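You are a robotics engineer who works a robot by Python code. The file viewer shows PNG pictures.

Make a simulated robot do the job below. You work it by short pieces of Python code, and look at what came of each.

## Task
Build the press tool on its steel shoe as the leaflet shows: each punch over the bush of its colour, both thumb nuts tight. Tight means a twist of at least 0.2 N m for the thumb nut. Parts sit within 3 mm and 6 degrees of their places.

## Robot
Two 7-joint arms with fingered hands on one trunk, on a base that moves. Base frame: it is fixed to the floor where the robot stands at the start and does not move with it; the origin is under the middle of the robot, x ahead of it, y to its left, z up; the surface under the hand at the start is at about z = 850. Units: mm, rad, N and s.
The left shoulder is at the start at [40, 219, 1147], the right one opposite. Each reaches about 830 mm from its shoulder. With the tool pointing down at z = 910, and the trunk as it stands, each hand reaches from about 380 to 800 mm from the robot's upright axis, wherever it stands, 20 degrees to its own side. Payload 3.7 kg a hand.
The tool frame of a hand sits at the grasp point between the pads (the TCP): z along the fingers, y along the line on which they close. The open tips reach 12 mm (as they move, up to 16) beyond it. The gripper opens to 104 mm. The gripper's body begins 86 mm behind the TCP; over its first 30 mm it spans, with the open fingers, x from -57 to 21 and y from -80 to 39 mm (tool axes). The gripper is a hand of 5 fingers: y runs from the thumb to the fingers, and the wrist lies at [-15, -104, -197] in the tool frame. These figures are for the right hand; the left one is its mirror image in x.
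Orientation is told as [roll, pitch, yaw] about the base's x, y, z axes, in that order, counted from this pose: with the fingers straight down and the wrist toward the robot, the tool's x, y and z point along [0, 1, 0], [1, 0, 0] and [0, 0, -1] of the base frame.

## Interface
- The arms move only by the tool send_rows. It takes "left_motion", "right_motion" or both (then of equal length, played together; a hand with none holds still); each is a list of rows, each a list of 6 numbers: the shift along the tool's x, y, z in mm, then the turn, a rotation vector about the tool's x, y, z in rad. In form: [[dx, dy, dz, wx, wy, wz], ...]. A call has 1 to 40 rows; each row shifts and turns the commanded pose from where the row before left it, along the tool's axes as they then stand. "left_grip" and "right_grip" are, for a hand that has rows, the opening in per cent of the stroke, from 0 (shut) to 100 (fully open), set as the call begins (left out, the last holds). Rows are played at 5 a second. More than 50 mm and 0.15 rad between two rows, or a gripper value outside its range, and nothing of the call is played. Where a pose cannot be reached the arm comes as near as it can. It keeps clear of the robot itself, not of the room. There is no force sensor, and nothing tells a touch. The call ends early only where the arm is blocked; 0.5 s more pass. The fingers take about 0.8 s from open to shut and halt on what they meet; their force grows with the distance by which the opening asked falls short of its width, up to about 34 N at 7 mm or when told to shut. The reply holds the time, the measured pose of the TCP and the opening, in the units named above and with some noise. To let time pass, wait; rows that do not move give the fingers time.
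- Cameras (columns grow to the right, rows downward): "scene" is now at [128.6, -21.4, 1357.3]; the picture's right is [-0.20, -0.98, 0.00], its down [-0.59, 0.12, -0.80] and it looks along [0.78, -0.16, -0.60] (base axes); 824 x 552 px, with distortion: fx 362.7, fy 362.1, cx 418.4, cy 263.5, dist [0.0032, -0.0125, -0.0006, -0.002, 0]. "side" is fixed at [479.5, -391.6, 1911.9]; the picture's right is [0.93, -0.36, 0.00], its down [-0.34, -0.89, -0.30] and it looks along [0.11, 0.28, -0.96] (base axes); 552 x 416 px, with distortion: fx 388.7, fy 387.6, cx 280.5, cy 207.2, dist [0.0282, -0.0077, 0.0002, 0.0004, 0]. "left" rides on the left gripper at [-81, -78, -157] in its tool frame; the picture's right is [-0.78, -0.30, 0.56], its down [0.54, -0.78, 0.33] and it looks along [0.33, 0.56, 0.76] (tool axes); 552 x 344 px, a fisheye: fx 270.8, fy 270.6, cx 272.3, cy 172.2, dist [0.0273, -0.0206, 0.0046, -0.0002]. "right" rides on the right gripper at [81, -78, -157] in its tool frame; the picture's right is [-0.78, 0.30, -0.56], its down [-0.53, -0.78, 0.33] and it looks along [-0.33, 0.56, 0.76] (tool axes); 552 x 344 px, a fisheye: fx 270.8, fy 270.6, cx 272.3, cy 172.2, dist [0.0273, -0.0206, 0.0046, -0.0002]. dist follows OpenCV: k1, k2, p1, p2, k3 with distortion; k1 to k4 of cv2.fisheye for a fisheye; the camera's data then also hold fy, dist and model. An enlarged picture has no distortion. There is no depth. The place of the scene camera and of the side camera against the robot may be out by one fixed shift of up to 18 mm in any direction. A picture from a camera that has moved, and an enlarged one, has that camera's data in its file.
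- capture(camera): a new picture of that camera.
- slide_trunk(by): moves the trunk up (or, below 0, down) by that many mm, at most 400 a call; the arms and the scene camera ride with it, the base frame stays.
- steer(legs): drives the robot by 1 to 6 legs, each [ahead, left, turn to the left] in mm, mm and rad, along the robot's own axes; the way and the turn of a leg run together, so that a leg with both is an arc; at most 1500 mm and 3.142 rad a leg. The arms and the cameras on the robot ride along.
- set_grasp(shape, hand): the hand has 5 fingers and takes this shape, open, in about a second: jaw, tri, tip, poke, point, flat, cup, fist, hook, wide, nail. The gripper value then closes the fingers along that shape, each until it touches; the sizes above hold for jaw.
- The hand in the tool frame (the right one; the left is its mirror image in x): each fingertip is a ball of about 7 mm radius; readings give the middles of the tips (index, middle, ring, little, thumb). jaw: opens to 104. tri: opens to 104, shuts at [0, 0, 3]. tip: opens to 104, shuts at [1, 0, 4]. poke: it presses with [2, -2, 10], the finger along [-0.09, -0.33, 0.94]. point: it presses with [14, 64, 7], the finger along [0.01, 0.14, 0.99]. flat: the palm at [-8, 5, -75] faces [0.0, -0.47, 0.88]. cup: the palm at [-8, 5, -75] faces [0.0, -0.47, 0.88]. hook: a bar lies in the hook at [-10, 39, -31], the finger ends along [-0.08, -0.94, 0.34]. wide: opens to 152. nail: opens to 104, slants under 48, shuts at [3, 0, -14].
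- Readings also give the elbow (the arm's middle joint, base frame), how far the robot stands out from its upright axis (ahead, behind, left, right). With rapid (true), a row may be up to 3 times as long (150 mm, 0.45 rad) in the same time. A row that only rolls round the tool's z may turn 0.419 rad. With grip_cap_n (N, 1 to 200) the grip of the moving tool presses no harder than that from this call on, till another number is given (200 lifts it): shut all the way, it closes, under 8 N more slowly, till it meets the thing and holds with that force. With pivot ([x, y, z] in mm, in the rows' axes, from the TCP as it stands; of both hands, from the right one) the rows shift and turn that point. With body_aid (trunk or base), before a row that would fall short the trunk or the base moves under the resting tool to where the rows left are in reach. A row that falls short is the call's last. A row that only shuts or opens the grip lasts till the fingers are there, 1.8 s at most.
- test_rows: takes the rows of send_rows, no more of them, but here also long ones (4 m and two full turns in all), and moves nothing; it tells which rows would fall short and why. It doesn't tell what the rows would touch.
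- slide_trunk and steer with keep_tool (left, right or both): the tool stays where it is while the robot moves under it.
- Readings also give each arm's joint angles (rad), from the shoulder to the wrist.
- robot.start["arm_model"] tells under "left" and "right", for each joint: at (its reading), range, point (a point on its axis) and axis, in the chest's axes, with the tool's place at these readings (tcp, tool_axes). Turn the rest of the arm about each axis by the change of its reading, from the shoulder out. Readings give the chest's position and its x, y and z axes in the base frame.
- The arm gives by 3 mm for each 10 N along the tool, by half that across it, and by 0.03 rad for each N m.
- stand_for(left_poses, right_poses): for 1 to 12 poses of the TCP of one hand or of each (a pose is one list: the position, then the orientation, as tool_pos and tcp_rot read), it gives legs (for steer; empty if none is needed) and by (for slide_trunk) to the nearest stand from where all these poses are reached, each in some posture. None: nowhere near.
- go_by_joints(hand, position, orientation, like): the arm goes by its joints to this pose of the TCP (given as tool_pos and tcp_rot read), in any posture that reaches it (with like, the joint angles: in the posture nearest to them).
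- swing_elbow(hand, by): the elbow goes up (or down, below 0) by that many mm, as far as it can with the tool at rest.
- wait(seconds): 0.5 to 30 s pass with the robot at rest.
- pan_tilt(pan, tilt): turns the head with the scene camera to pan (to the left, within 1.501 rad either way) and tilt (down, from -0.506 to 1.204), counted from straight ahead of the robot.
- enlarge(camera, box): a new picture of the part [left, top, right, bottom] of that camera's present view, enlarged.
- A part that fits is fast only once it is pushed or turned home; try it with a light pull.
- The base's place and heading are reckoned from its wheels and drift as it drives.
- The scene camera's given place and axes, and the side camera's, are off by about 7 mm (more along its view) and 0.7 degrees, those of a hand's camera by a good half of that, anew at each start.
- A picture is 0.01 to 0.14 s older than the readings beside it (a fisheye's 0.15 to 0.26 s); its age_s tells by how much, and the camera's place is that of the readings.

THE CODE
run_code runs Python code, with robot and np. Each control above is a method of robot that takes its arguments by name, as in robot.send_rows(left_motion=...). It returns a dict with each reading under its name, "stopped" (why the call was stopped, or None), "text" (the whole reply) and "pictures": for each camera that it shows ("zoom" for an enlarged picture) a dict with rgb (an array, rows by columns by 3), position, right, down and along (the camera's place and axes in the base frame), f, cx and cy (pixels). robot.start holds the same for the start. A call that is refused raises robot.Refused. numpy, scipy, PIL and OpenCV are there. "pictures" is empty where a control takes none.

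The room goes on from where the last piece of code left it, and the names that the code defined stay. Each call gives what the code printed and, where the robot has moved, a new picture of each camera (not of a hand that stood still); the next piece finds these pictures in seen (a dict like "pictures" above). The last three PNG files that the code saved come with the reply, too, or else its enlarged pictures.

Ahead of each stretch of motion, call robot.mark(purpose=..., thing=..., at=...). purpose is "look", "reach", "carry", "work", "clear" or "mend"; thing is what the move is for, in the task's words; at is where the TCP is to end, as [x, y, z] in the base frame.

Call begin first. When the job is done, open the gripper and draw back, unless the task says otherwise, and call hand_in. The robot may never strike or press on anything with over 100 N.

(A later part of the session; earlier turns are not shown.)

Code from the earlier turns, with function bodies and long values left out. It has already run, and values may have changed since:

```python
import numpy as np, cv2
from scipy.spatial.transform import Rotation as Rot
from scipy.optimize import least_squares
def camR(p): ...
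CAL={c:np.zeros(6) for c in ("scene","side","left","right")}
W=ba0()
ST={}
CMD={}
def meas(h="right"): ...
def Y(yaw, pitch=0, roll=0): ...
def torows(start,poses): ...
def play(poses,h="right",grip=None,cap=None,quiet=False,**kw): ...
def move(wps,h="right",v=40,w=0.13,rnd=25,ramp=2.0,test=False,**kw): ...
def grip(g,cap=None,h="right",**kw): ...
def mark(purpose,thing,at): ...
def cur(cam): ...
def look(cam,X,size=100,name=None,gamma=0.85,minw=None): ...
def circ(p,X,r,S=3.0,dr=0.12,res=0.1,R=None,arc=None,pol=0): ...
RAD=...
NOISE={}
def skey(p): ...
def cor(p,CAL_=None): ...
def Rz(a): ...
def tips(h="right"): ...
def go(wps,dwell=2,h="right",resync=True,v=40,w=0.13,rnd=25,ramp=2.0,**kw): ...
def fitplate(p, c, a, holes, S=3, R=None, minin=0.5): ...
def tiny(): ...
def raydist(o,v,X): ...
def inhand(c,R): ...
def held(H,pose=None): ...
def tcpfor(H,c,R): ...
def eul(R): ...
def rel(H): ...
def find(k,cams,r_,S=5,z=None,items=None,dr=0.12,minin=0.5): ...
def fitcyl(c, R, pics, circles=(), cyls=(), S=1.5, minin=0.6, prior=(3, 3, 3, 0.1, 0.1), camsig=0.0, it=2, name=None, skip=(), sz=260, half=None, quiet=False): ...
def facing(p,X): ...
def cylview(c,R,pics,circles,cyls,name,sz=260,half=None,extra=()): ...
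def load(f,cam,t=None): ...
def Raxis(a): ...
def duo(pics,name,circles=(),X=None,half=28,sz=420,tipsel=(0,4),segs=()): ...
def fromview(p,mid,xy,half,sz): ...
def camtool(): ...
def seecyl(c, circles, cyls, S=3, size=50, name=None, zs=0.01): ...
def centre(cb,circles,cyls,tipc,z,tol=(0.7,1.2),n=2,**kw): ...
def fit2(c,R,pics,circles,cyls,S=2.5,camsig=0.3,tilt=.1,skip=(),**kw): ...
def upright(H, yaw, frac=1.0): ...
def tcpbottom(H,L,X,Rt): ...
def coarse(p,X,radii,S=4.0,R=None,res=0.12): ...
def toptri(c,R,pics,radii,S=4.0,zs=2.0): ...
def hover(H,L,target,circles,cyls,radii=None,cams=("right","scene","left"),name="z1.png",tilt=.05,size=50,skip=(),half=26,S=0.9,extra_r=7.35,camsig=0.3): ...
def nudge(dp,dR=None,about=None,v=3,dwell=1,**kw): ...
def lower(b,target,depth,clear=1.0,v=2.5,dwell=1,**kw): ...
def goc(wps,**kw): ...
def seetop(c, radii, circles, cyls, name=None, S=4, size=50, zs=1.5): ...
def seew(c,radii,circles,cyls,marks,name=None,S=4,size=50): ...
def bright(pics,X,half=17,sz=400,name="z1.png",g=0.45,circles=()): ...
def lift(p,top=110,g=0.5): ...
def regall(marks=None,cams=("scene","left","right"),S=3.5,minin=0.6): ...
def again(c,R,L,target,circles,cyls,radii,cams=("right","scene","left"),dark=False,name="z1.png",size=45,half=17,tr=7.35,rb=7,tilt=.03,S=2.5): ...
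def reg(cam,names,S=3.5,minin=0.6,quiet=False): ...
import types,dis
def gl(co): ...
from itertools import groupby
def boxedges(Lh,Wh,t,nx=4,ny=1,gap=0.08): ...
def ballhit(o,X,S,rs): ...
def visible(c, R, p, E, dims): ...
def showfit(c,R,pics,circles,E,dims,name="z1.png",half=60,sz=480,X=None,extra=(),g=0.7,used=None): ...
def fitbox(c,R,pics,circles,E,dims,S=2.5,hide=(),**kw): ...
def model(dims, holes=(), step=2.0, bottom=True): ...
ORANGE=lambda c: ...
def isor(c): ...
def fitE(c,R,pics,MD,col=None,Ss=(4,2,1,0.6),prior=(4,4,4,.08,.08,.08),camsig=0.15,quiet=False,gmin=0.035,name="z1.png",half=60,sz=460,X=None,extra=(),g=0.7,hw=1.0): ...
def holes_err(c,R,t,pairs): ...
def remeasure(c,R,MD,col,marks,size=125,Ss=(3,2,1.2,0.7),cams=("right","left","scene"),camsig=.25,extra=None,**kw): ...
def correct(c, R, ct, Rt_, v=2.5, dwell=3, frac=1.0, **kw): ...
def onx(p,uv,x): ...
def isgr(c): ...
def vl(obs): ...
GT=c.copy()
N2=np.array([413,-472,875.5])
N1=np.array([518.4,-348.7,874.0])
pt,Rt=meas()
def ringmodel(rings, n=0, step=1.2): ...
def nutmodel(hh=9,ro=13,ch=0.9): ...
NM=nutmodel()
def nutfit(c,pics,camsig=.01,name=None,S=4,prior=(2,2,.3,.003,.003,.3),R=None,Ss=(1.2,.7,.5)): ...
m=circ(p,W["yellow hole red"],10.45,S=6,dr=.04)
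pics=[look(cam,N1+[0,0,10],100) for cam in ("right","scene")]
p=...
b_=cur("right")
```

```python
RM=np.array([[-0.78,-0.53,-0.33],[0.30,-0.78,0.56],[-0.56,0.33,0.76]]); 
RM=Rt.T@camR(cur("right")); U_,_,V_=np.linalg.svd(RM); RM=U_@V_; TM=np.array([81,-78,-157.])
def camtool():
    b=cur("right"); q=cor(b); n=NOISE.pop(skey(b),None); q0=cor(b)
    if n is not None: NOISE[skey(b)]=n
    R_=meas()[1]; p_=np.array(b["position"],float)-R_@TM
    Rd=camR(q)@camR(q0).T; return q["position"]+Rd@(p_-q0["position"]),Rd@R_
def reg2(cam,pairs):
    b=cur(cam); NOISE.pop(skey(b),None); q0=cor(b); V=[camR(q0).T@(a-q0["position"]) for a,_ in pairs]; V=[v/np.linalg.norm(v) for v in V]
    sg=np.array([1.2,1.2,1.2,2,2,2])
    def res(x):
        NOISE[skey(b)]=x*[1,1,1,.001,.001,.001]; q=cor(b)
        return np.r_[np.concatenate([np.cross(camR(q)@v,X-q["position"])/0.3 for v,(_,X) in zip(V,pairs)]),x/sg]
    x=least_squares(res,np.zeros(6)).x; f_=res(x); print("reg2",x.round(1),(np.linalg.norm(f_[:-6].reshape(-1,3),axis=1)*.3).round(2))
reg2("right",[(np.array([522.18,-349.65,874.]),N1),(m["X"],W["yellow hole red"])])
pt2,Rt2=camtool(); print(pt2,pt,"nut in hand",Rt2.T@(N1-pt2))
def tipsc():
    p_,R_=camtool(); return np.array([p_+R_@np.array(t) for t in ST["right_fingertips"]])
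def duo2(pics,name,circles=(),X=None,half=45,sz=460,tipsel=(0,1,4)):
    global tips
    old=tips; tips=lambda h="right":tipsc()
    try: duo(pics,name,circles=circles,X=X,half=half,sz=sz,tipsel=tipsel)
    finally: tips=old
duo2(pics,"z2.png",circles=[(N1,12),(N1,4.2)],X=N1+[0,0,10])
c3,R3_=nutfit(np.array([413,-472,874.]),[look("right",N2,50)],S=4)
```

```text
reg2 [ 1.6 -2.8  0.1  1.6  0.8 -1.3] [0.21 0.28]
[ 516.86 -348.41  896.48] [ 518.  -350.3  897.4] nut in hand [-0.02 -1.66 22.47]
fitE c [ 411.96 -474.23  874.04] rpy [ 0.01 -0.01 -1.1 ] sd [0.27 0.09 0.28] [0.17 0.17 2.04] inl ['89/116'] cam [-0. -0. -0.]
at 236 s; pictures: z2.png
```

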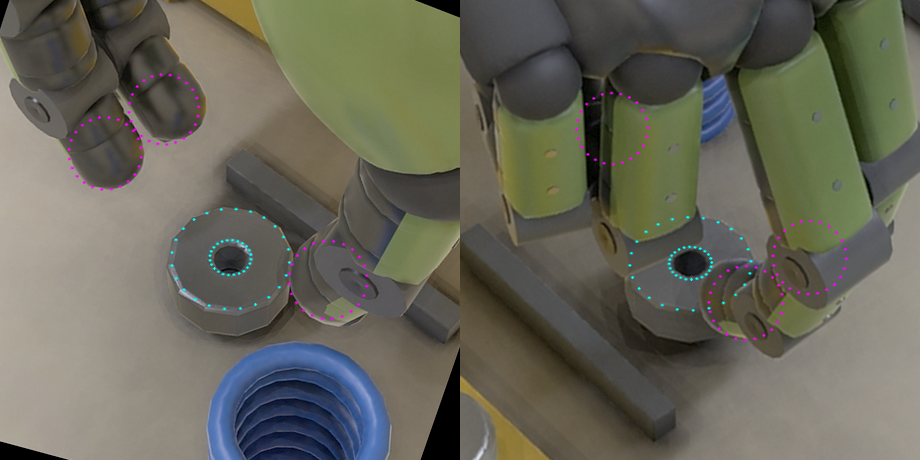

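```python
N2=np.array([412.3,-473.5,874.])
d=Rt2@np.array([0,-1.8,23.4]); pc,Rc=CMD["right"]
goc([(pc+[d[0],d[1],-10],Rc),(pc+d,Rc)],v=[7,6],ramp=1,rnd=2,dwell=3)
def seenut(X,S=4):
    NOISE.pop(skey(cur("right")),None); p=look("right",X,50)
    c_,R_=nutfit(X,[p],S=S); pairs=[(c_,X)]
    p=look("right",W["yellow hole red"],60)
    if p is not None:
        m=circ(p,W["yellow hole red"],10.45,S=6,dr=.04)
        if m["inl"]>.7: pairs.append((m["X"],W["yellow hole red"]))
    reg2("right",pairs); p_,R2_=camtool(); e=R2_.T@(X-p_); print("in hand",e); return e
e=seenut(N1)
duo2([look(cam,N1,100) for cam in ("right","scene")],"z2.png",circles=[(N1,12),(N1,4.2)],X=N1)
```

```text
right t 237.3 pos [ 521.3 -348.8  873.9] rpy [  0.29  -0.17 172.12] err [0.73 0.3  2.31] [-0.26  0.21  0.12] w 35.0 elb [394.4, -454.8, 1216.9] q [ 0.88  1.57 -1.39  1.61  1.92 -1.6  -2.58]
fitE c [ 520.74 -347.82  874.04] rpy [ 0.    0.02 11.54] sd [0.13 0.17 0.28] [0.17 0.17 1.83] inl ['121/147'] cam [-0.  0. -0.]
reg2 [-0.1 -2.2 -0.2  1.  -0.1 -0.7] [0.21 0.18]
in hand [ 0.37  0.7  -1.23]
at 237 s; pictures: scene, right, side, z2.png
```

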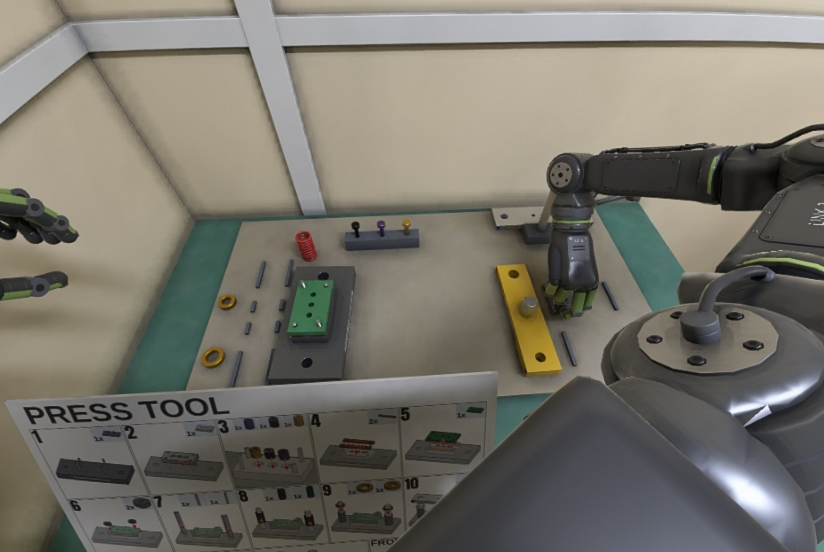

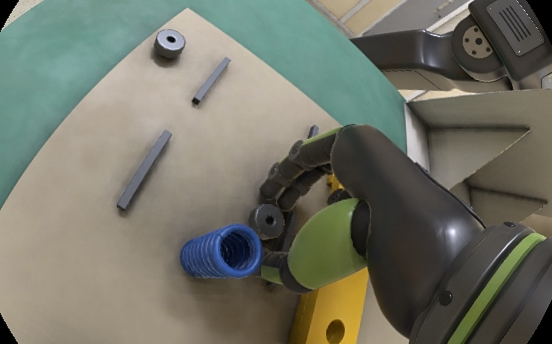

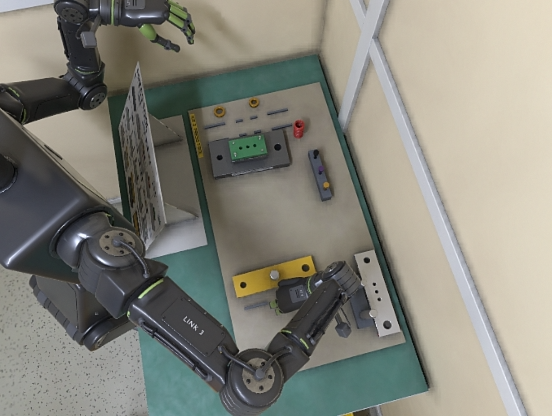

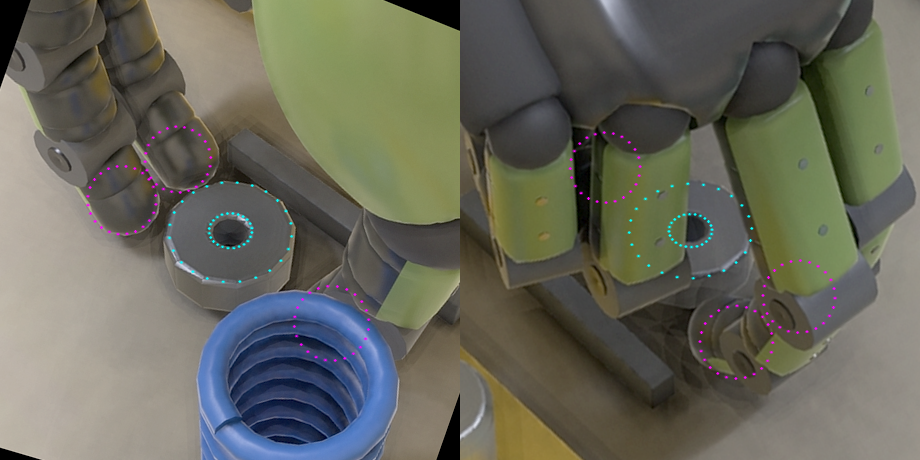

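```python
grip(10,cap=8)
print(np.round(ST["right_fingertips"],1))
mark("carry","thumb nut",W["studF"]+[0,0,15])
pc,Rc=CMD["right"]
goc([(pc+[0,0,15],Rc),(pc+[0,2,70],Rc)],v=[9,22],dwell=3)
print(np.round(ST["right_fingertips"],1))
pt,Rt=camtool(); X=pt+Rt@[0.3,0.5,-1.2]; p=look("right",X,50)
c,R=nutfit(X,[p],S=3,prior=(2,2,1.0,.1,.1,.3),name="z1.png")
HN=(Rt.T@(c-pt),Rt.T@R); print(HN[0])
```

```text
right t 238.4 pos [ 521.4 -348.8  873.8] rpy [  0.29  -0.17 172.  ] err [0.83 0.3  2.21] [-0.26  0.21  0.  ] w 20.2 elb [394.4, -454.8, 1216.9] q [ 0.88  1.57 -1.39  1.61  1.92 -1.6  -2.58]
[[  7.9  18.1   4.6]
 [ -9.2  16.5   4.6]
 [-24.   -7.2 -59.8]
 [-35.6  -6.6 -66.6]
 [ -0.1 -17.4   1.3]]
right t 240.6 pos [ 522.8 -347.   943.3] rpy [  0.29  -0.17 172.  ] err [2.23 0.1  1.71] [-0.26  0.21  0.  ] w 18.6 elb [373.8, -463.0, 1231.6] q [ 0.97  1.66 -1.28  1.7   1.96 -1.78 -2.5 ]
[[  8.4  17.2   4.2]
 [ -9.2  16.5   4.6]
 [-25.2  -4.7 -65.8]
 [-37.2  -5.4 -70. ]
 [ -1.1 -17.1   3.3]]
fitE c [ 522.82 -345.97  943.23] rpy [-0.26  0.67 12.93] sd [0.26 0.36 0.65] [0.79 0.96 1.93] inl ['129/151'] cam [-0.  0. -0.]
[ 0.5  -0.24 -2.  ]
at 241 s; pictures: scene, right, side, z1.png
```

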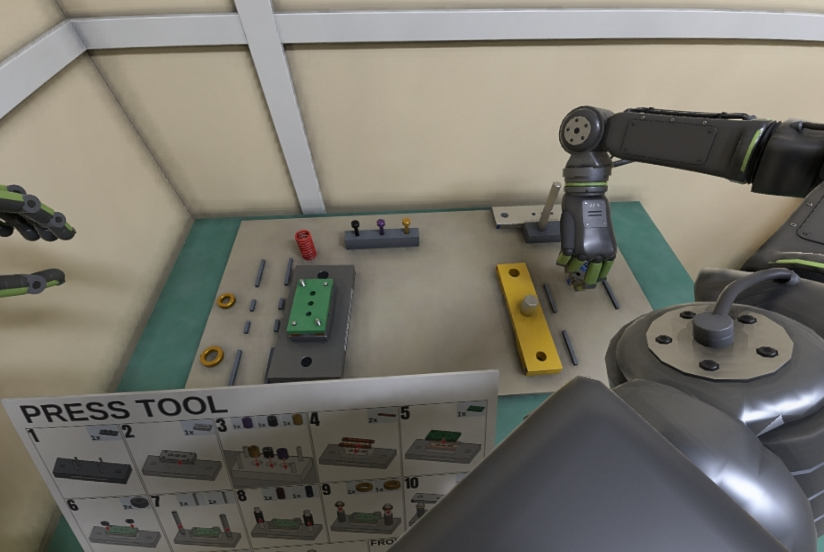

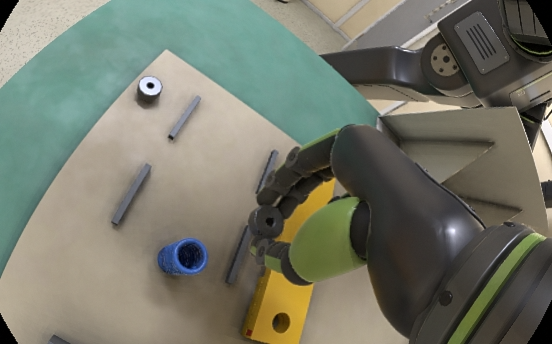

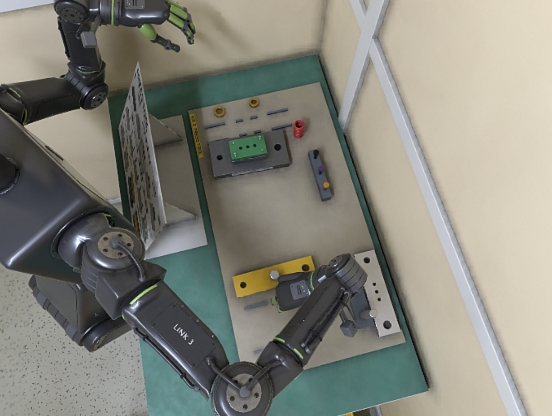

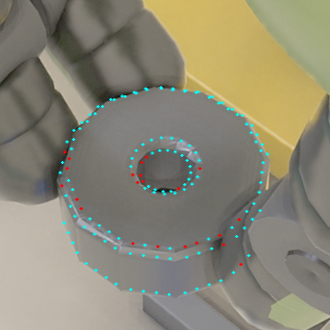

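```python
pa,Ra=meas(); RF=Y(195); p1=W["studF"]+[0,0,14.8+5]-RF@HN[0]
path=[(np.array([530,-270,968.]),Y(174)),(p1+[-10,-50,22],Y(193)),(p1+[0,0,14],RF),(p1,RF)]
r=move(path,test=True)
if "every row" in r["text"]:
    mark("carry","thumb nut",p1)
    go(path,v=[35,45,25,7],dwell=3)
    W["green mid"]=GT.copy(); RAD["green mid"]=4.6
    aGT=np.radians(-9.95)
    for nm,x_ in (("green near",-20),("green far",20)): W[nm]=GT+Rz(aGT)@[x_,0,0]; RAD[nm]=4.6
    GMK=["shoe hole near","shoe hole far","studN","dowelN","dowelF","green mid","green near"]
    regall(GMK)
    c,R=held(HN,camtool()); pics=[look(cam,c-[0,0,8],60) for cam in ("right","left","scene")]
    duo2(pics,"z2.png",circles=[(c,12),(c,4.2),(W["studF"],3)],X=c-[0,0,8],half=35)
    print(c-[0,0,14.8]-W["studF"])
```

```text
15 every row is in reach
right fingertips at the last pose, as now bent (base frame): [[591.0, 95.0, 947.0], [588.0, 112.0, 947.0], [604.0, 133.0, 1016.0], [602.0, 145.0, 1021.0], [622.0, 113.0, 948.0]]
right t 245.1 pos [601.9 107.7 952.1] rpy [   0.29    0.11 -165.18] err [-1.99  0.26  1.32] [-0.25 -0.18 -0.18] w 18.6 elb [537.0, -96.5, 1181.3] q [ 1.44  0.27 -1.55  0.87  1.96 -1.91 -2.27]
reg scene [-0.1 -0.1  0.1 -0.6  0.6  0.1] shoe hole near:0.04 shoe hole far:0.07 green mid:0.05 green near:0.01 studN:1.38 dowelF:0.09
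reg left [-0.1  0.2  1.3 -1.1 -1.5 -0.9] shoe hole near:0.05 green mid:0.05 green near:0.02 studN:0.02
reg right [-0.2  1.7  0.   0.5 -0.7 -1.5] shoe hole far:0.01 studN:0.04 dowelF:0.13 green mid:0.07
[-1.94  1.51  4.48]
at 245 s; pictures: scene, right, side, z2.png
```

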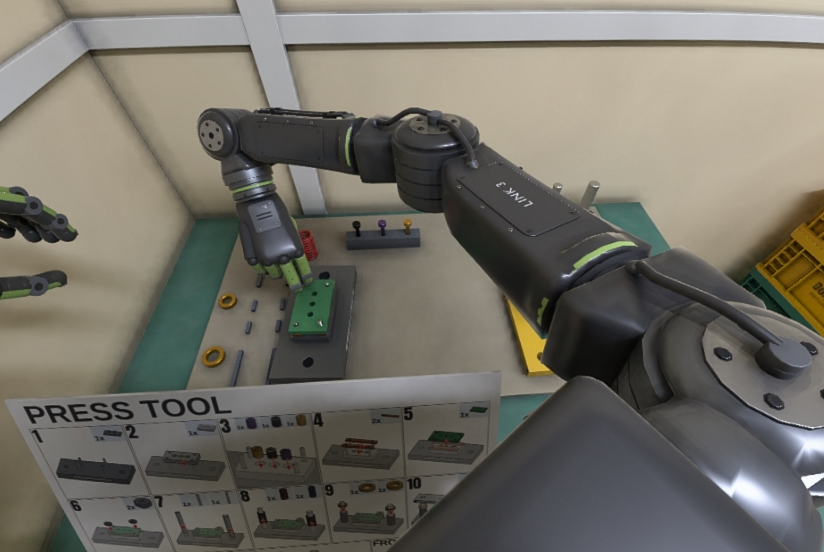

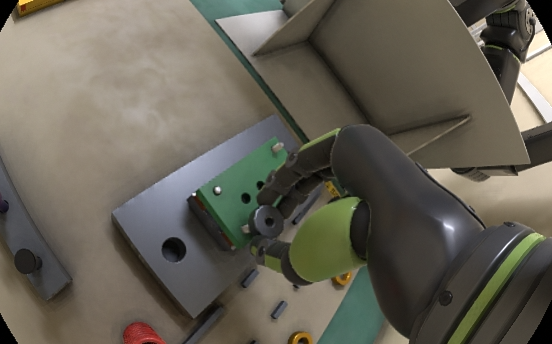

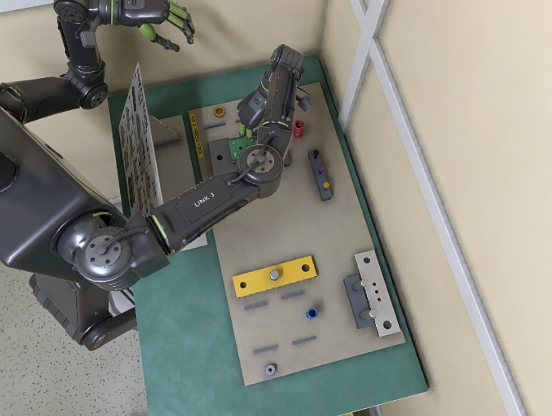

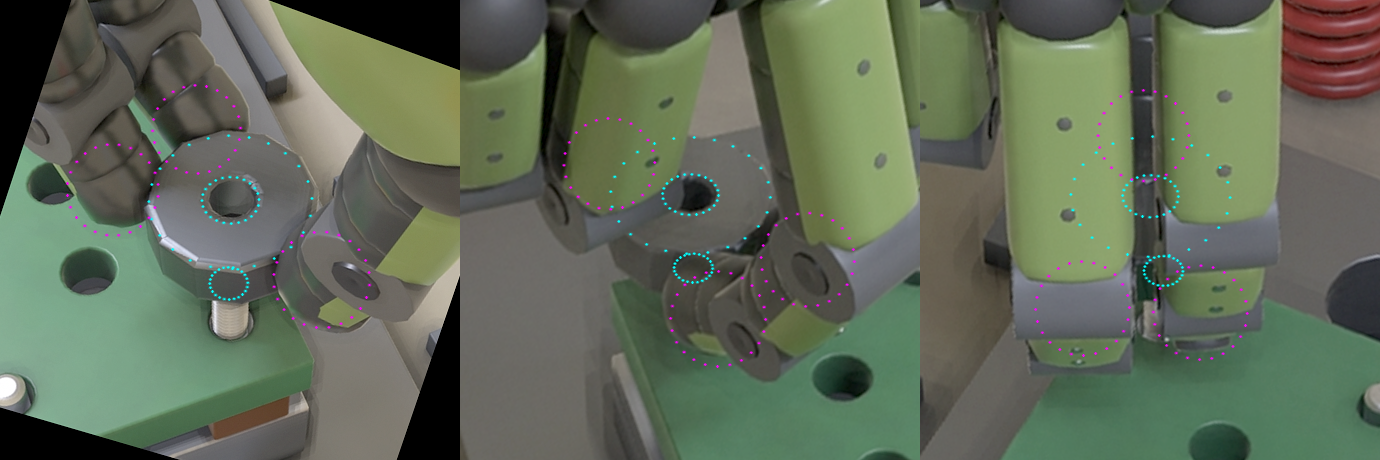

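```python
NH=14.8
def nutpose(c,R=None,cams=("right","left"),marks=None,stud="studF",name="z1.png",tilt=.06):
    regall(marks or GMK,cams=cams)
    pics=[look(cam,c-[0,0,5],55) for cam in cams]
    c,R=nutfit(c,pics,camsig=.25,name=name,S=2.5,prior=(1,1,1,tilt,tilt,.3),R=R)
    b=c-NH*R[:,2]; print("  top z",round(c[2],2),"bottom minus stud top",b-W[stud]); pt,Rt=camtool(); print("  in hand",Rt.T@(c-pt))
    return c,R,b
c,R,b=nutpose(c,R)
```

```text
reg right [ 0.1  1.5  0.1 -0.1 -1.6 -1.4] shoe hole far:0.04 studN:0.05 dowelF:0.22 green mid:0.08
reg left [-0.1  0.3  1.3 -1.1 -1.5 -0.9] shoe hole near:0.05 green mid:0.05 green near:0.02 studN:0.02
  top [601.9  108.96 953.  ] moved [-0.41  0.43  0.74] ['0.14/q3', '0.15/q3']
fitE c [602.14 108.92 953.29] rpy [-1.    0.27 36.41] sd [0.22 0.2  0.28] [0.7  0.7  1.71] inl ['125/147', '53/82'] cam [-0.  -0.1 -0.   0.   0.1 -0. ]
  top z 953.29 bottom minus stud top [-2.02  1.65  5.51]
  in hand [ 0.13 -0.25 -3.  ]
at 245 s; pictures: z1.png
```

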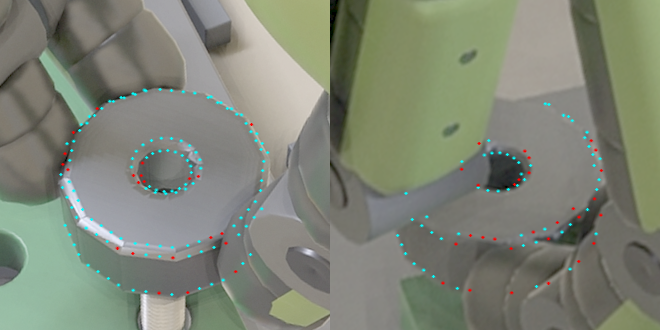

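```python
e=W["studF"]-b
nudge([e[0],e[1],e[2]+1.3],v=2,dwell=3)
c,R,b=nutpose(c+e+[0,0,1.3],R)
```

```text
right t 246.6 pos [605.2 106.3 947.1] rpy [   0.29    0.11 -165.18] err [-0.71  0.51  0.53] [-0.25 -0.18 -0.18] w 19.0 elb [538.4, -98.2, 1181.5] q [ 1.43  0.27 -1.55  0.85  1.95 -1.91 -2.29]
reg right [ 0.5 -0.8  1.   1.8 -0.  -0.8] shoe hole far:0.03 studN:0.06 dowelF:0.10
reg left [-0.2  0.2  1.3 -1.1 -1.5 -1. ] shoe hole near:0.06 green mid:0.04 green near:0.02 studN:0.03
  top [605.04 104.9  948.97] moved [ 0.89 -2.37 -0.11] ['0.04/q4', '0.02/q4']
fitE c [605.1  105.22 949.46] rpy [-1.11  0.03 34.16] sd [0.22 0.2  0.28] [0.74 0.76 1.71] inl ['114/136', '47/78'] cam [-0.1 -0.2 -0.   0.1  0.1 -0. ]
  top z 949.46 bottom minus stud top [ 1.   -2.04  1.68]
  in hand [ 0.53 -0.13 -2.63]
at 247 s; pictures: scene, right, side, z1.png
```

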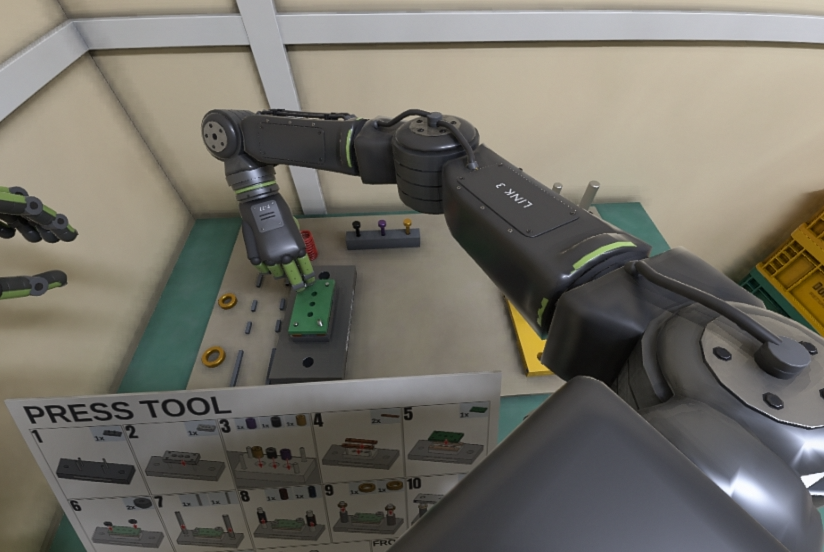

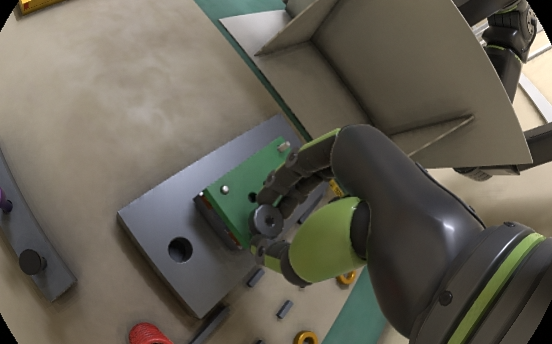

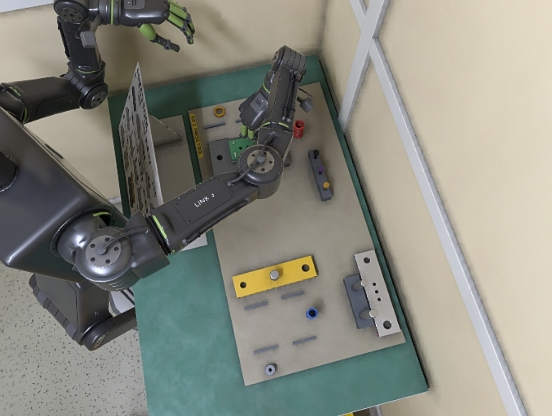

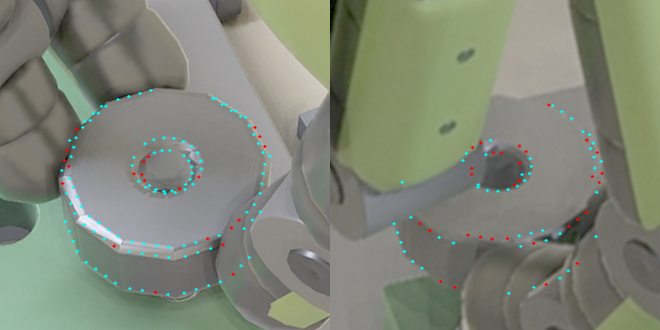

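```python
pc,Rc=CMD["right"]
goc([(pc+[-0.6,1.3,-0.8],Rc),(pc+[-0.6,1.3,-3.6],Rc)],v=[1,1.5],ramp=1,rnd=0,dwell=3)
c,R,b=nutpose(c+[-.7,1.5,-3],R)
print(np.round(ST["right_fingertips"],1))
```

```text
right t 248.3 pos [604.9 107.6 945.1] rpy [   0.29    0.11 -165.18] err [-0.41  0.51  2.13] [-0.25 -0.18 -0.18] w 18.8 elb [538.6, -97.7, 1180.4] q [ 1.42  0.26 -1.55  0.85  1.95 -1.9  -2.29]
reg right [ 0.5 -0.3 -0.9  0.6 -0.3  0.5] shoe hole far:0.07 studN:0.04 dowelF:0.12
reg left [-0.2  0.2  1.3 -1.  -1.5 -0.9] shoe hole near:0.05 green mid:0.05 green near:0.02 studN:0.02
  top [604.13 106.92 945.18] moved [-0.27  0.2  -1.28] ['0.15/q3', '0.12/q4']
fitE c [603.88 107.36 945.1 ] rpy [-1.05 -0.01 35.05] sd [0.22 0.2  0.28] [0.73 0.69 1.57] inl ['125/147', '46/74'] cam [-0. -0. -0.  0.  0.  0.]
  top z 945.1 bottom minus stud top [-0.21  0.12 -2.68]
  in hand [ 0.31 -0.04 -2.47]
[[  8.4  17.2   4.2]
 [ -9.2  16.5   4.6]
 [-24.8  -4.5 -65.6]
 [-36.9  -5.7 -71.6]
 [ -0.5 -17.    2.3]]
at 248 s; pictures: scene, right, side, z1.png
```

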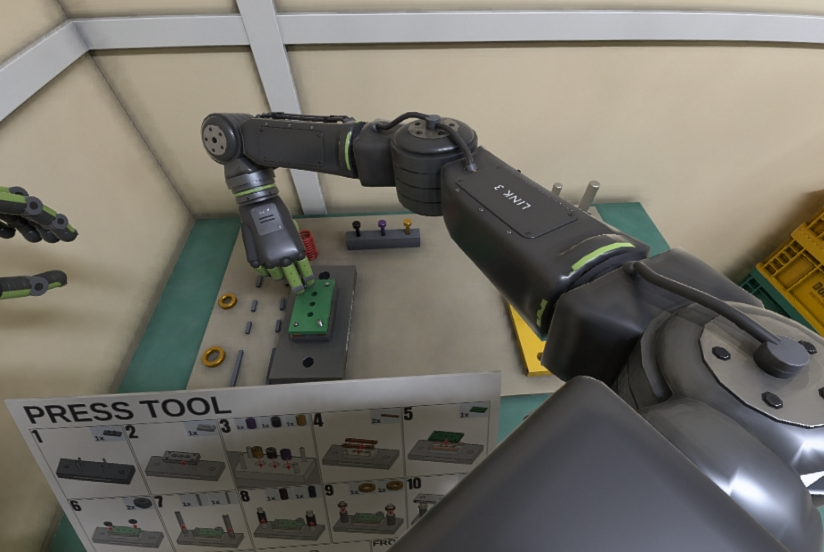

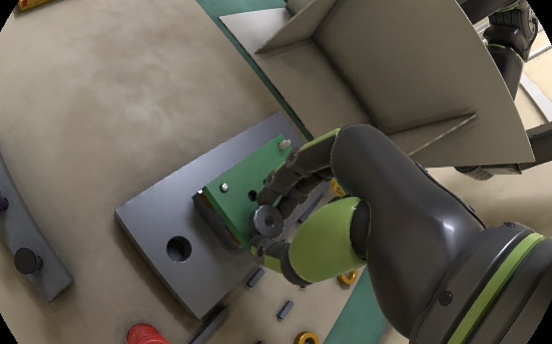

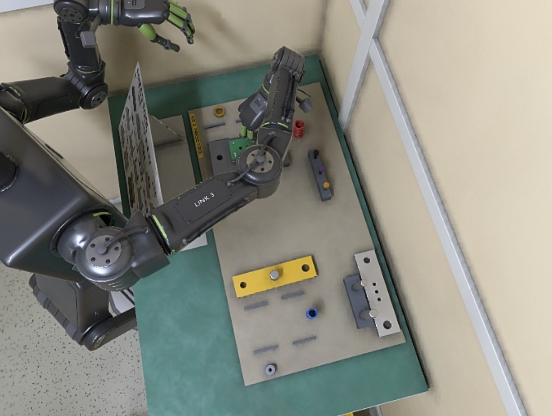

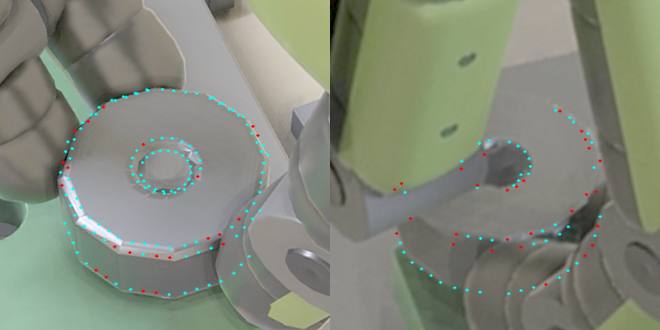

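```python
nudge([0.1,-0.1,-2.5],v=1.3,dwell=3)
c,R,b=nutpose(c+[0,0,-1.5],R)
print(np.round(ST["right_fingertips"],1))
```

```text
right t 249.6 pos [605.2 106.7 942.4] rpy [   0.29    0.11 -165.18] err [-0.21 -0.29  1.93] [-0.25 -0.18 -0.18] w 18.8 elb [536.7, -94.7, 1177.5] q [ 1.42  0.26 -1.56  0.84  1.94 -1.9  -2.29]
reg right [ 0.2 -0.2  0.3  0.6 -0.5 -0.1] shoe hole far:0.04 studN:0.04 dowelF:0.09
reg left [-0.2  0.2  1.3 -1.  -1.5 -0.9] shoe hole near:0.05 green mid:0.04 green near:0.02 studN:0.02
  top [604.29 106.83 942.32] moved [ 0.41 -0.53 -1.28] ['0.10/q3', '0.08/q3']
fitE c [604.14 107.24 942.41] rpy [-1.35  0.93 34.69] sd [0.22 0.2  0.29] [0.76 0.73 1.7 ] inl ['127/143', '46/63'] cam [-0.  -0.1 -0.   0.1  0.1  0. ]
  top z 942.41 bottom minus stud top [-0.11 -0.2  -5.37]
  in hand [ 0.07  0.12 -2.34]
[[  8.4  17.2   4.2]
 [ -9.2  16.5   4.6]
 [-24.8  -4.5 -65.6]
 [-36.9  -5.7 -71.6]
 [ -0.5 -17.    2.3]]
at 250 s; pictures: scene, side, z1.png
```

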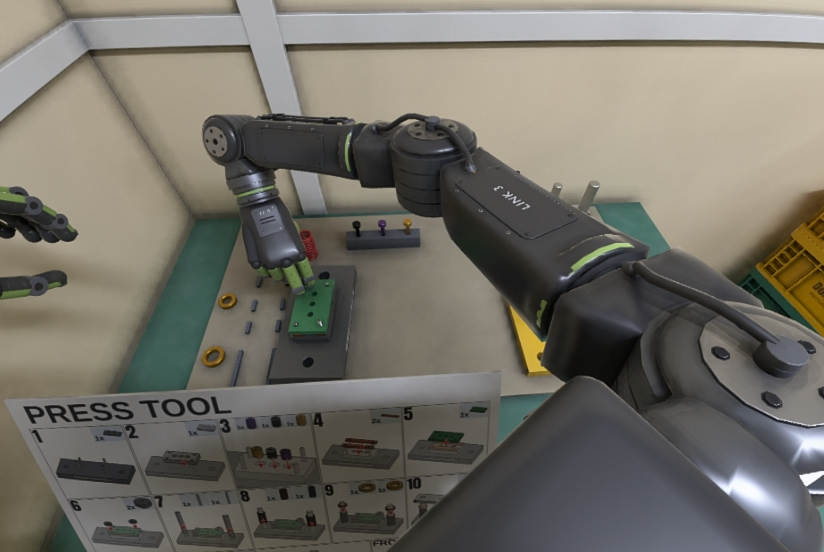

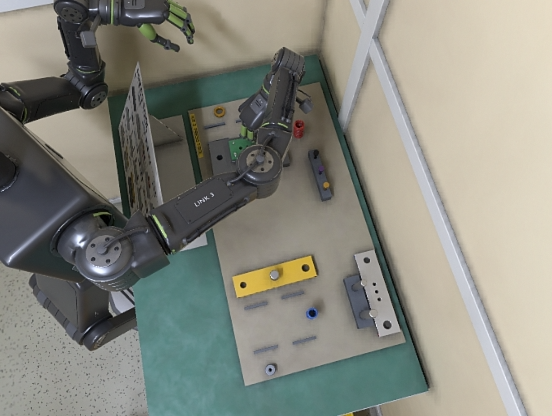

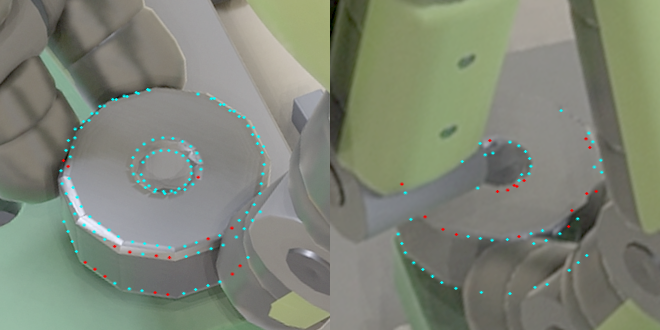

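```python
nudge([0,0,-4],v=1.5,dwell=3)
c,R,b=nutpose(c+[0,0,-2.5],R)
print(np.round(ST["right_fingertips"],1))
```

```text
right t 251.1 pos [604.1 106.2 938.7] rpy [   0.29    0.11 -165.18] err [-1.31 -0.79  2.23] [-0.25 -0.18 -0.18] w 18.6 elb [538.4, -98.4, 1176.3] q [ 1.41  0.26 -1.55  0.85  1.94 -1.9  -2.29]
reg right [ 0.1 -1.1  0.1  0.9 -1.2 -0.2] shoe hole far:0.06 studN:0.07 dowelF:0.15
reg left [-0.2  0.2  1.2 -1.  -1.7 -1. ] shoe hole near:0.06 green mid:0.04 green near:0.03 studN:0.02
  top [604.37 107.25 939.57] moved [ 0.23  0.01 -0.33] ['0.10/q3', '0.07/q4']
fitE c [604.2  107.54 939.56] rpy [-1.25  3.1  35.61] sd [0.22 0.2  0.28] [0.7  0.7  1.65] inl ['126/152', '55/77'] cam [-0.  -0.1 -0.   0.   0.1  0. ]
  top z 939.56 bottom minus stud top [-0.52 -0.21 -8.19]
  in hand [ 0.12 -0.99 -2.35]
[[  7.4  16.1   4.5]
 [ -9.2  16.5   4.6]
 [-24.8  -4.5 -65.6]
 [-36.9  -5.7 -71.6]
 [ -0.6 -18.3   3.5]]
at 251 s; pictures: scene, right, side, z1.png
```

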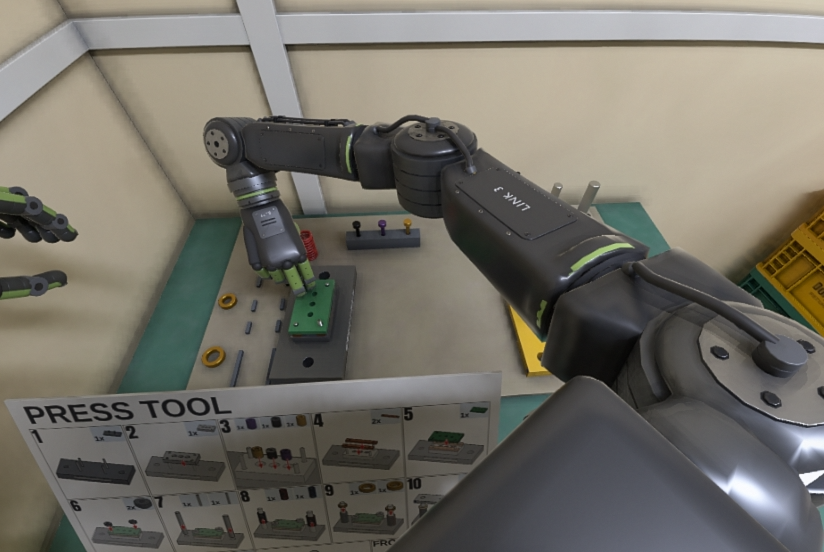

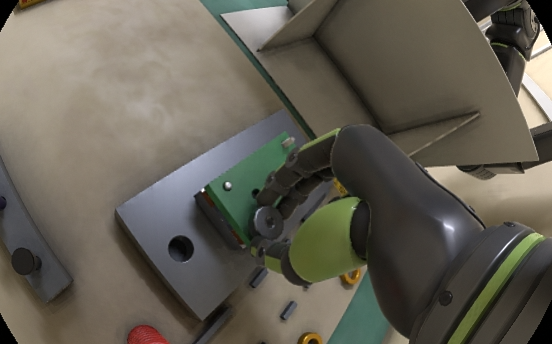

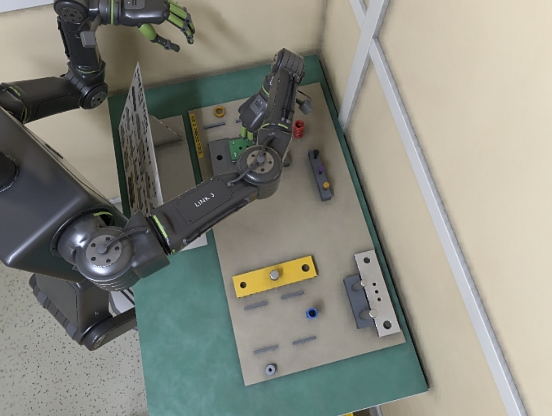

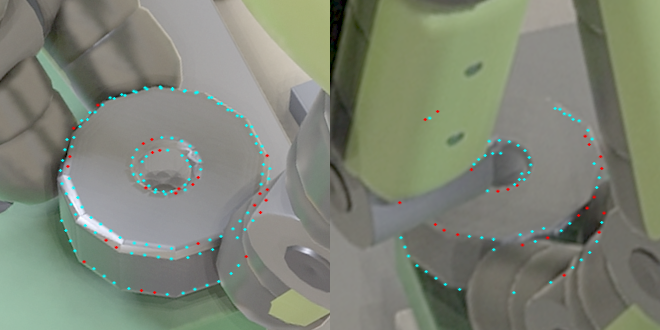

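```python
nudge([0.3,0,-2.2],v=1.2,dwell=3)
c,R,b=nutpose(c+[0,0,-1],R)
print(np.round(ST["right_fingertips"],1))
```

```text
right t 252.4 pos [603.9 106.5 938.1] rpy [   0.17    0.11 -165.07] err [-1.81 -0.49  3.83] [-0.14 -0.16 -0.07] w 18.8 elb [538.3, -95.1, 1172.3] q [ 1.41  0.26 -1.55  0.84  1.94 -1.9  -2.29]
reg right [ 0.9 -0.7  0.8  0.8 -1.  -0.4] shoe hole far:0.07 studN:0.09 dowelF:0.31
reg left [ 0.2 -0.1  0.9 -1.8 -3.1 -0.7] shoe hole near:0.03 green mid:0.05 green near:0.01 studN:0.05 dowelN:1.00 dowelF:1.29
  top [604.08 107.41 939.53] moved [-0.12 -0.13  0.96] ['0.16/q3', '0.12/q4']
fitE c [604.07 107.47 939.48] rpy [-1.25  1.86 32.99] sd [0.22 0.2  0.28] [0.77 0.7  1.68] inl ['131/151', '50/70'] cam [-0.1 -0.1 -0.   0.1  0.1  0. ]
  top z 939.48 bottom minus stud top [-0.41 -0.08 -8.28]
  in hand [-0.37 -0.9  -3.2 ]
[[  7.4  16.1   4.5]
 [ -9.5  16.4   3.7]
 [-24.8  -4.5 -65.6]
 [-36.9  -5.7 -71.6]
 [ -1.4 -16.8   2.5]]
at 252 s; pictures: scene, side, z1.png
```

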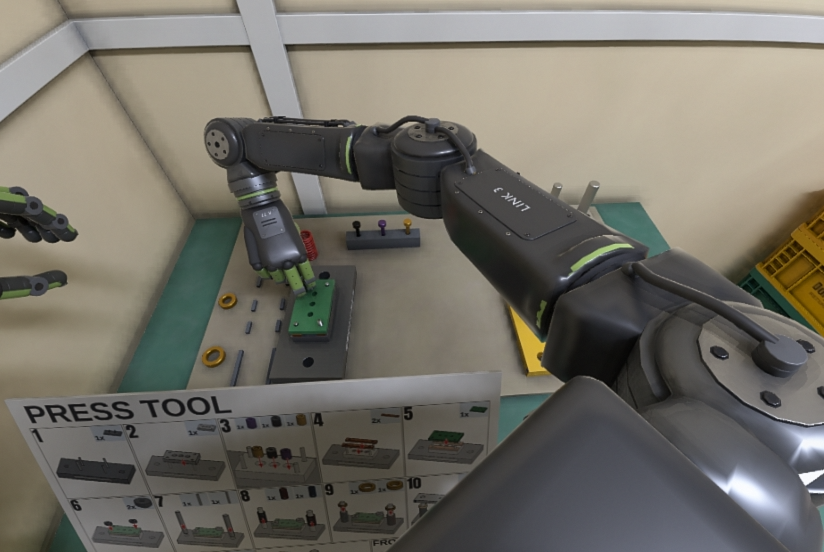

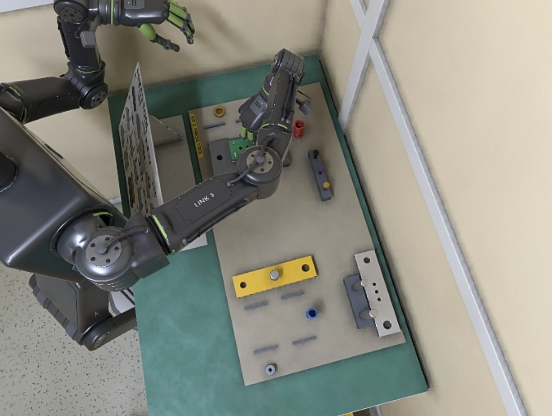

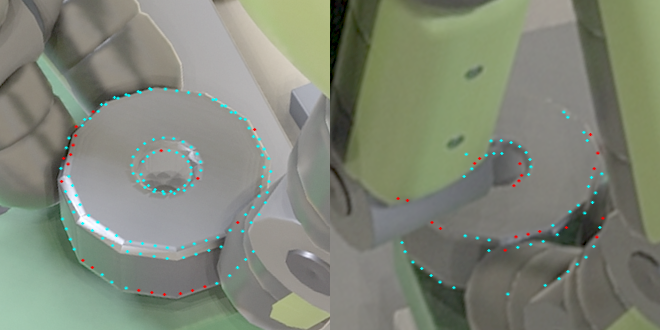

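```python
def turnposes(deg,step=0.2,dwell=0):
    pc,Rc=CMD["right"]; tot=np.radians(abs(deg)); n=int(np.ceil(tot/step))+1
    w_=np.ones(n); w_[0]=w_[-1]=0.5; a_=np.cumsum(w_)/w_.sum()*np.radians(deg)
    ps_=[(pc.copy(),Rc@Rot.from_rotvec([0,0,-x_]).as_matrix()) for x_ in a_]
    return ps_+[ps_[-1]]*dwell
def turn(deg,step=0.2,dwell=0,**kw): return play(turnposes(deg,step,dwell),**kw)
rows=torows(CMD["right"],turnposes(-180)) if True else None
print(np.round(rows[:3],3))
print(robot.test_rows(right_motion=np.round(rows,5).tolist())["text"])
```

```text
[[0.  0.  0.  0.  0.  0.1]
 [0.  0.  0.  0.  0.  0.2]
 [0.  0.  0.  0.  0.  0.2]]
every row is in reach
right fingertips at the last pose, as now bent (base frame): [[618.0, 119.0, 931.0], [623.0, 103.0, 932.0], [606.0, 82.0, 1001.0], [609.0, 70.0, 1006.0], [589.0, 102.0, 932.0]]
at 252 s; pictures: scene, side
```

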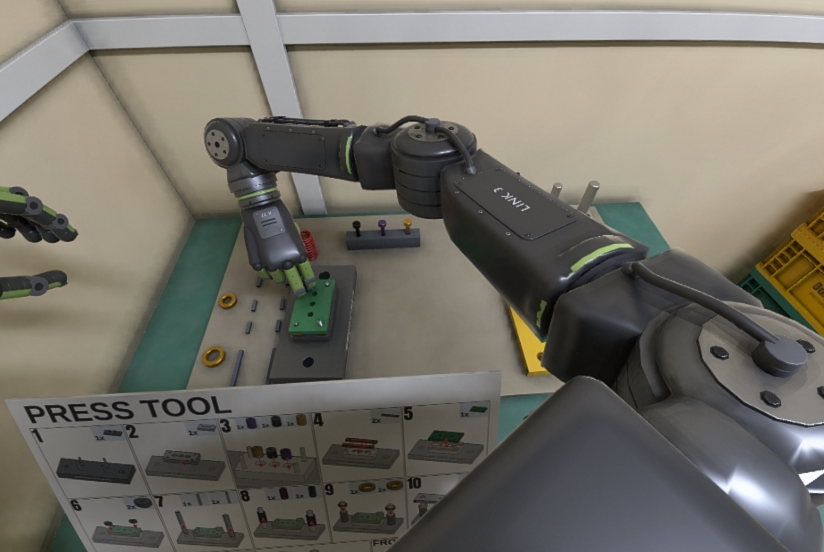

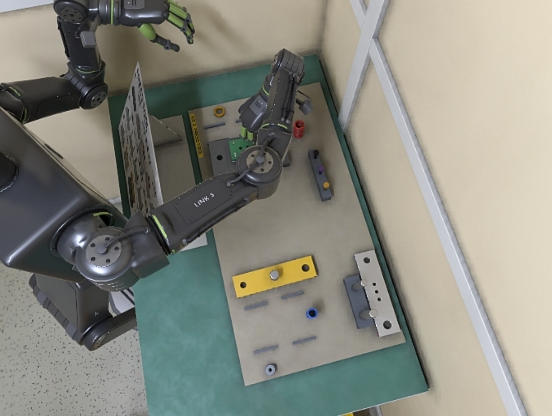

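```python
mark("work","thumb nut",meas()[0])
turn(-180,dwell=2)
print(np.round(ST["right_fingertips"],1))
GMK2=["shoe hole near","shoe hole far","studN","green mid","green near"]
c,R,b=nutpose(c+[0,0,-1],Rz(np.radians(35)),cams=("right","left","scene"),marks=GMK2)
```

```text
right t 256.3 pos [604.2 106.2 936.5] rpy [ 0.   -0.06 15.01] err [-1.51 -0.79  2.23] [ 0.01 -0.06  0.01] w 20.4 elb [542.7, -229.5, 1167.1] q [ 1.36  0.67 -1.61  1.96  0.7  -1.46  1.58]
[[  7.7  16.4   3. ]
 [ -9.2  15.4   3.9]
 [-24.8  -4.5 -65.6]
 [-36.9  -5.7 -71.6]
 [ -1.2 -18.    2.1]]
reg right [ 0.5 -0.9  2.   0.9 -0.8 -1.1] green mid:0.09 green near:0.02 studN:0.09
reg left [-0.8  0.   1.9  0.4 -2.6 -0.2] shoe hole near:0.03 green mid:0.04 green near:0.02 studN:0.04
reg scene [-0.2 -0.1  0.2 -0.6  0.5  0.2] shoe hole near:0.02 shoe hole far:0.07 green mid:0.02 green near:0.03 studN:0.05
  top [603.88 107.32 940.06] moved [-0.19 -0.16  1.57] ['0.18/q4', '0.24/q4', '1.05/q3']
fitE c [603.97 107.14 939.74] rpy [-0.62  0.06 36.79] sd [0.31 0.17 0.39] [0.58 0.59 1.27] inl ['137/149', '80/118', '40/52'] cam [ 0.   0.  -0.1 -0.  -0.2  0.1 -0.   0.2  0. ]
  top z 939.74 bottom minus stud top [-0.2  -0.01 -8.04]
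  in hand [ 0.77 -2.04 -4.1 ]
at 256 s; pictures: scene, right, side, z1.png
```

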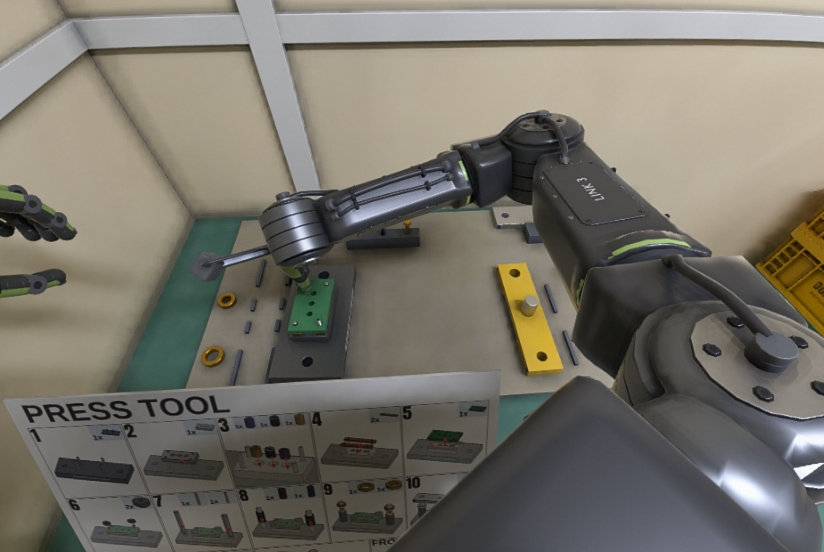

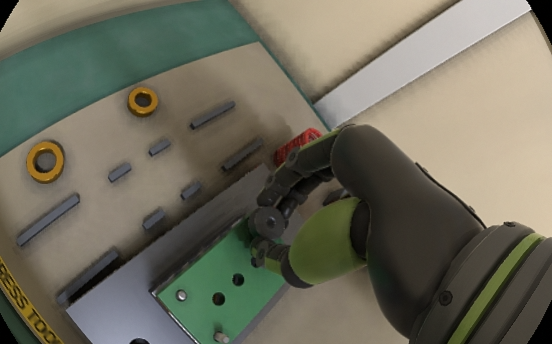

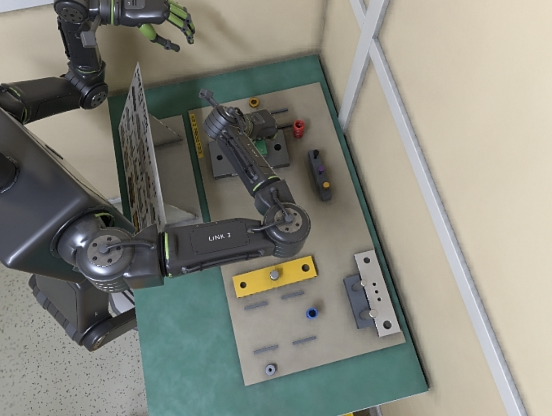

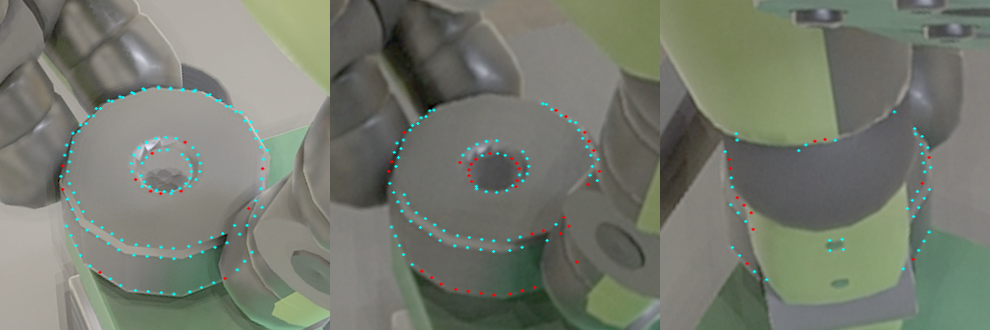

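```python
def swing(deg,dz=0.0,step=0.2,lead=0,dwell=0,first=0.5,dxy=(0,0)):
    # roll about the vertical tool axis; the small shift is made in the first, short row
    pc,Rc=CMD["right"]; tot=np.radians(abs(deg)); n=int(np.ceil((tot-0.2)/step))
    w_=np.r_[0.1,np.ones(n)*(tot-0.2)/n,0.1]; a_=np.cumsum(w_)*np.sign(deg)
    pn=pc+[dxy[0],dxy[1],dz]
    ps_=[(pc.copy(),Rc)]*lead+[(pn.copy(),Rc@Rot.from_rotvec([0,0,-x_]).as_matrix()) for x_ in a_]
    return ps_+[ps_[-1]]*dwell
def nutz(stud,c,cams=("left","scene","right"),marks=None,name="z1.png",R=None):
    regall(marks or GMK2,cams=cams); out=[]; pics=[look(cam,c-[0,0,5],55) for cam in cams]
    X=np.r_[W[stud][:2]+[-0.2,0.1],c[2]]; best=None
    c_,R_=fitE(X,Rz(np.radians(5)) if R is None else R,pics,NM,None,Ss=(2,1.2,.7,.5),prior=(.15,.15,2,.01,.01,.3),camsig=.2,name=name,half=20,sz=330,g=.5)
    return c_,R_
ps_=swing(190,dz=1.8,step=0.28,dwell=2)
t_=robot.test_rows(right_motion=np.round(torows(CMD["right"],ps_),5).tolist())["text"]; print(t_[:80])
if "every row" in t_:
    play(ps_,grip=32,cap=10)
    print(np.round(ST["right_fingertips"],1))
    c,R=nutz("studF",c,cams=("left","right"),marks=GMK2+["dowelF"])
    pt,Rt=camtool(); print("in hand",Rt.T@(c-pt))
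```

```text
every row is in reach
right fingertips at the last pose, as now bent (base frame
right t 259.6 pos [604.8 107.6 939.1] rpy [   0.     -0.17 -154.87] err [-0.91  0.61  3.03] [-0.07  0.16  0.13] w 34.6 elb [533.0, -79.3, 1180.9] q [ 1.44  0.21 -1.63  0.8   1.93 -1.94 -2.47]
[[  7.8  24.1   4.6]
 [ -8.9  24.    4.8]
 [-25.1  -7.5 -55.8]
 [-37.5  -7.7 -62.6]
 [  0.  -25.2   3.2]]
reg left [-0.2  0.3  0.4  0.4 -1.7 -2.2] shoe hole near:0.08 green mid:0.09 green near:0.08 studN:0.06 dowelF:0.49
reg right [ 1.1 -0.8  0.4  0.4  0.6  0.6] shoe hole far:0.02 dowelF:0.02
fitE c [604.03 107.11 939.01] rpy [-0.04 -0.08  6.49] sd [0.12 0.11 0.25] [0.47 0.42 1.68] inl ['30/37', '109/144'] cam [ 0.1  0.1  0.  -0.  -0.1 -0. ]
in hand [ 0.81  0.33 -1.99]
at 260 s; pictures: scene, right, side, z1.png
```

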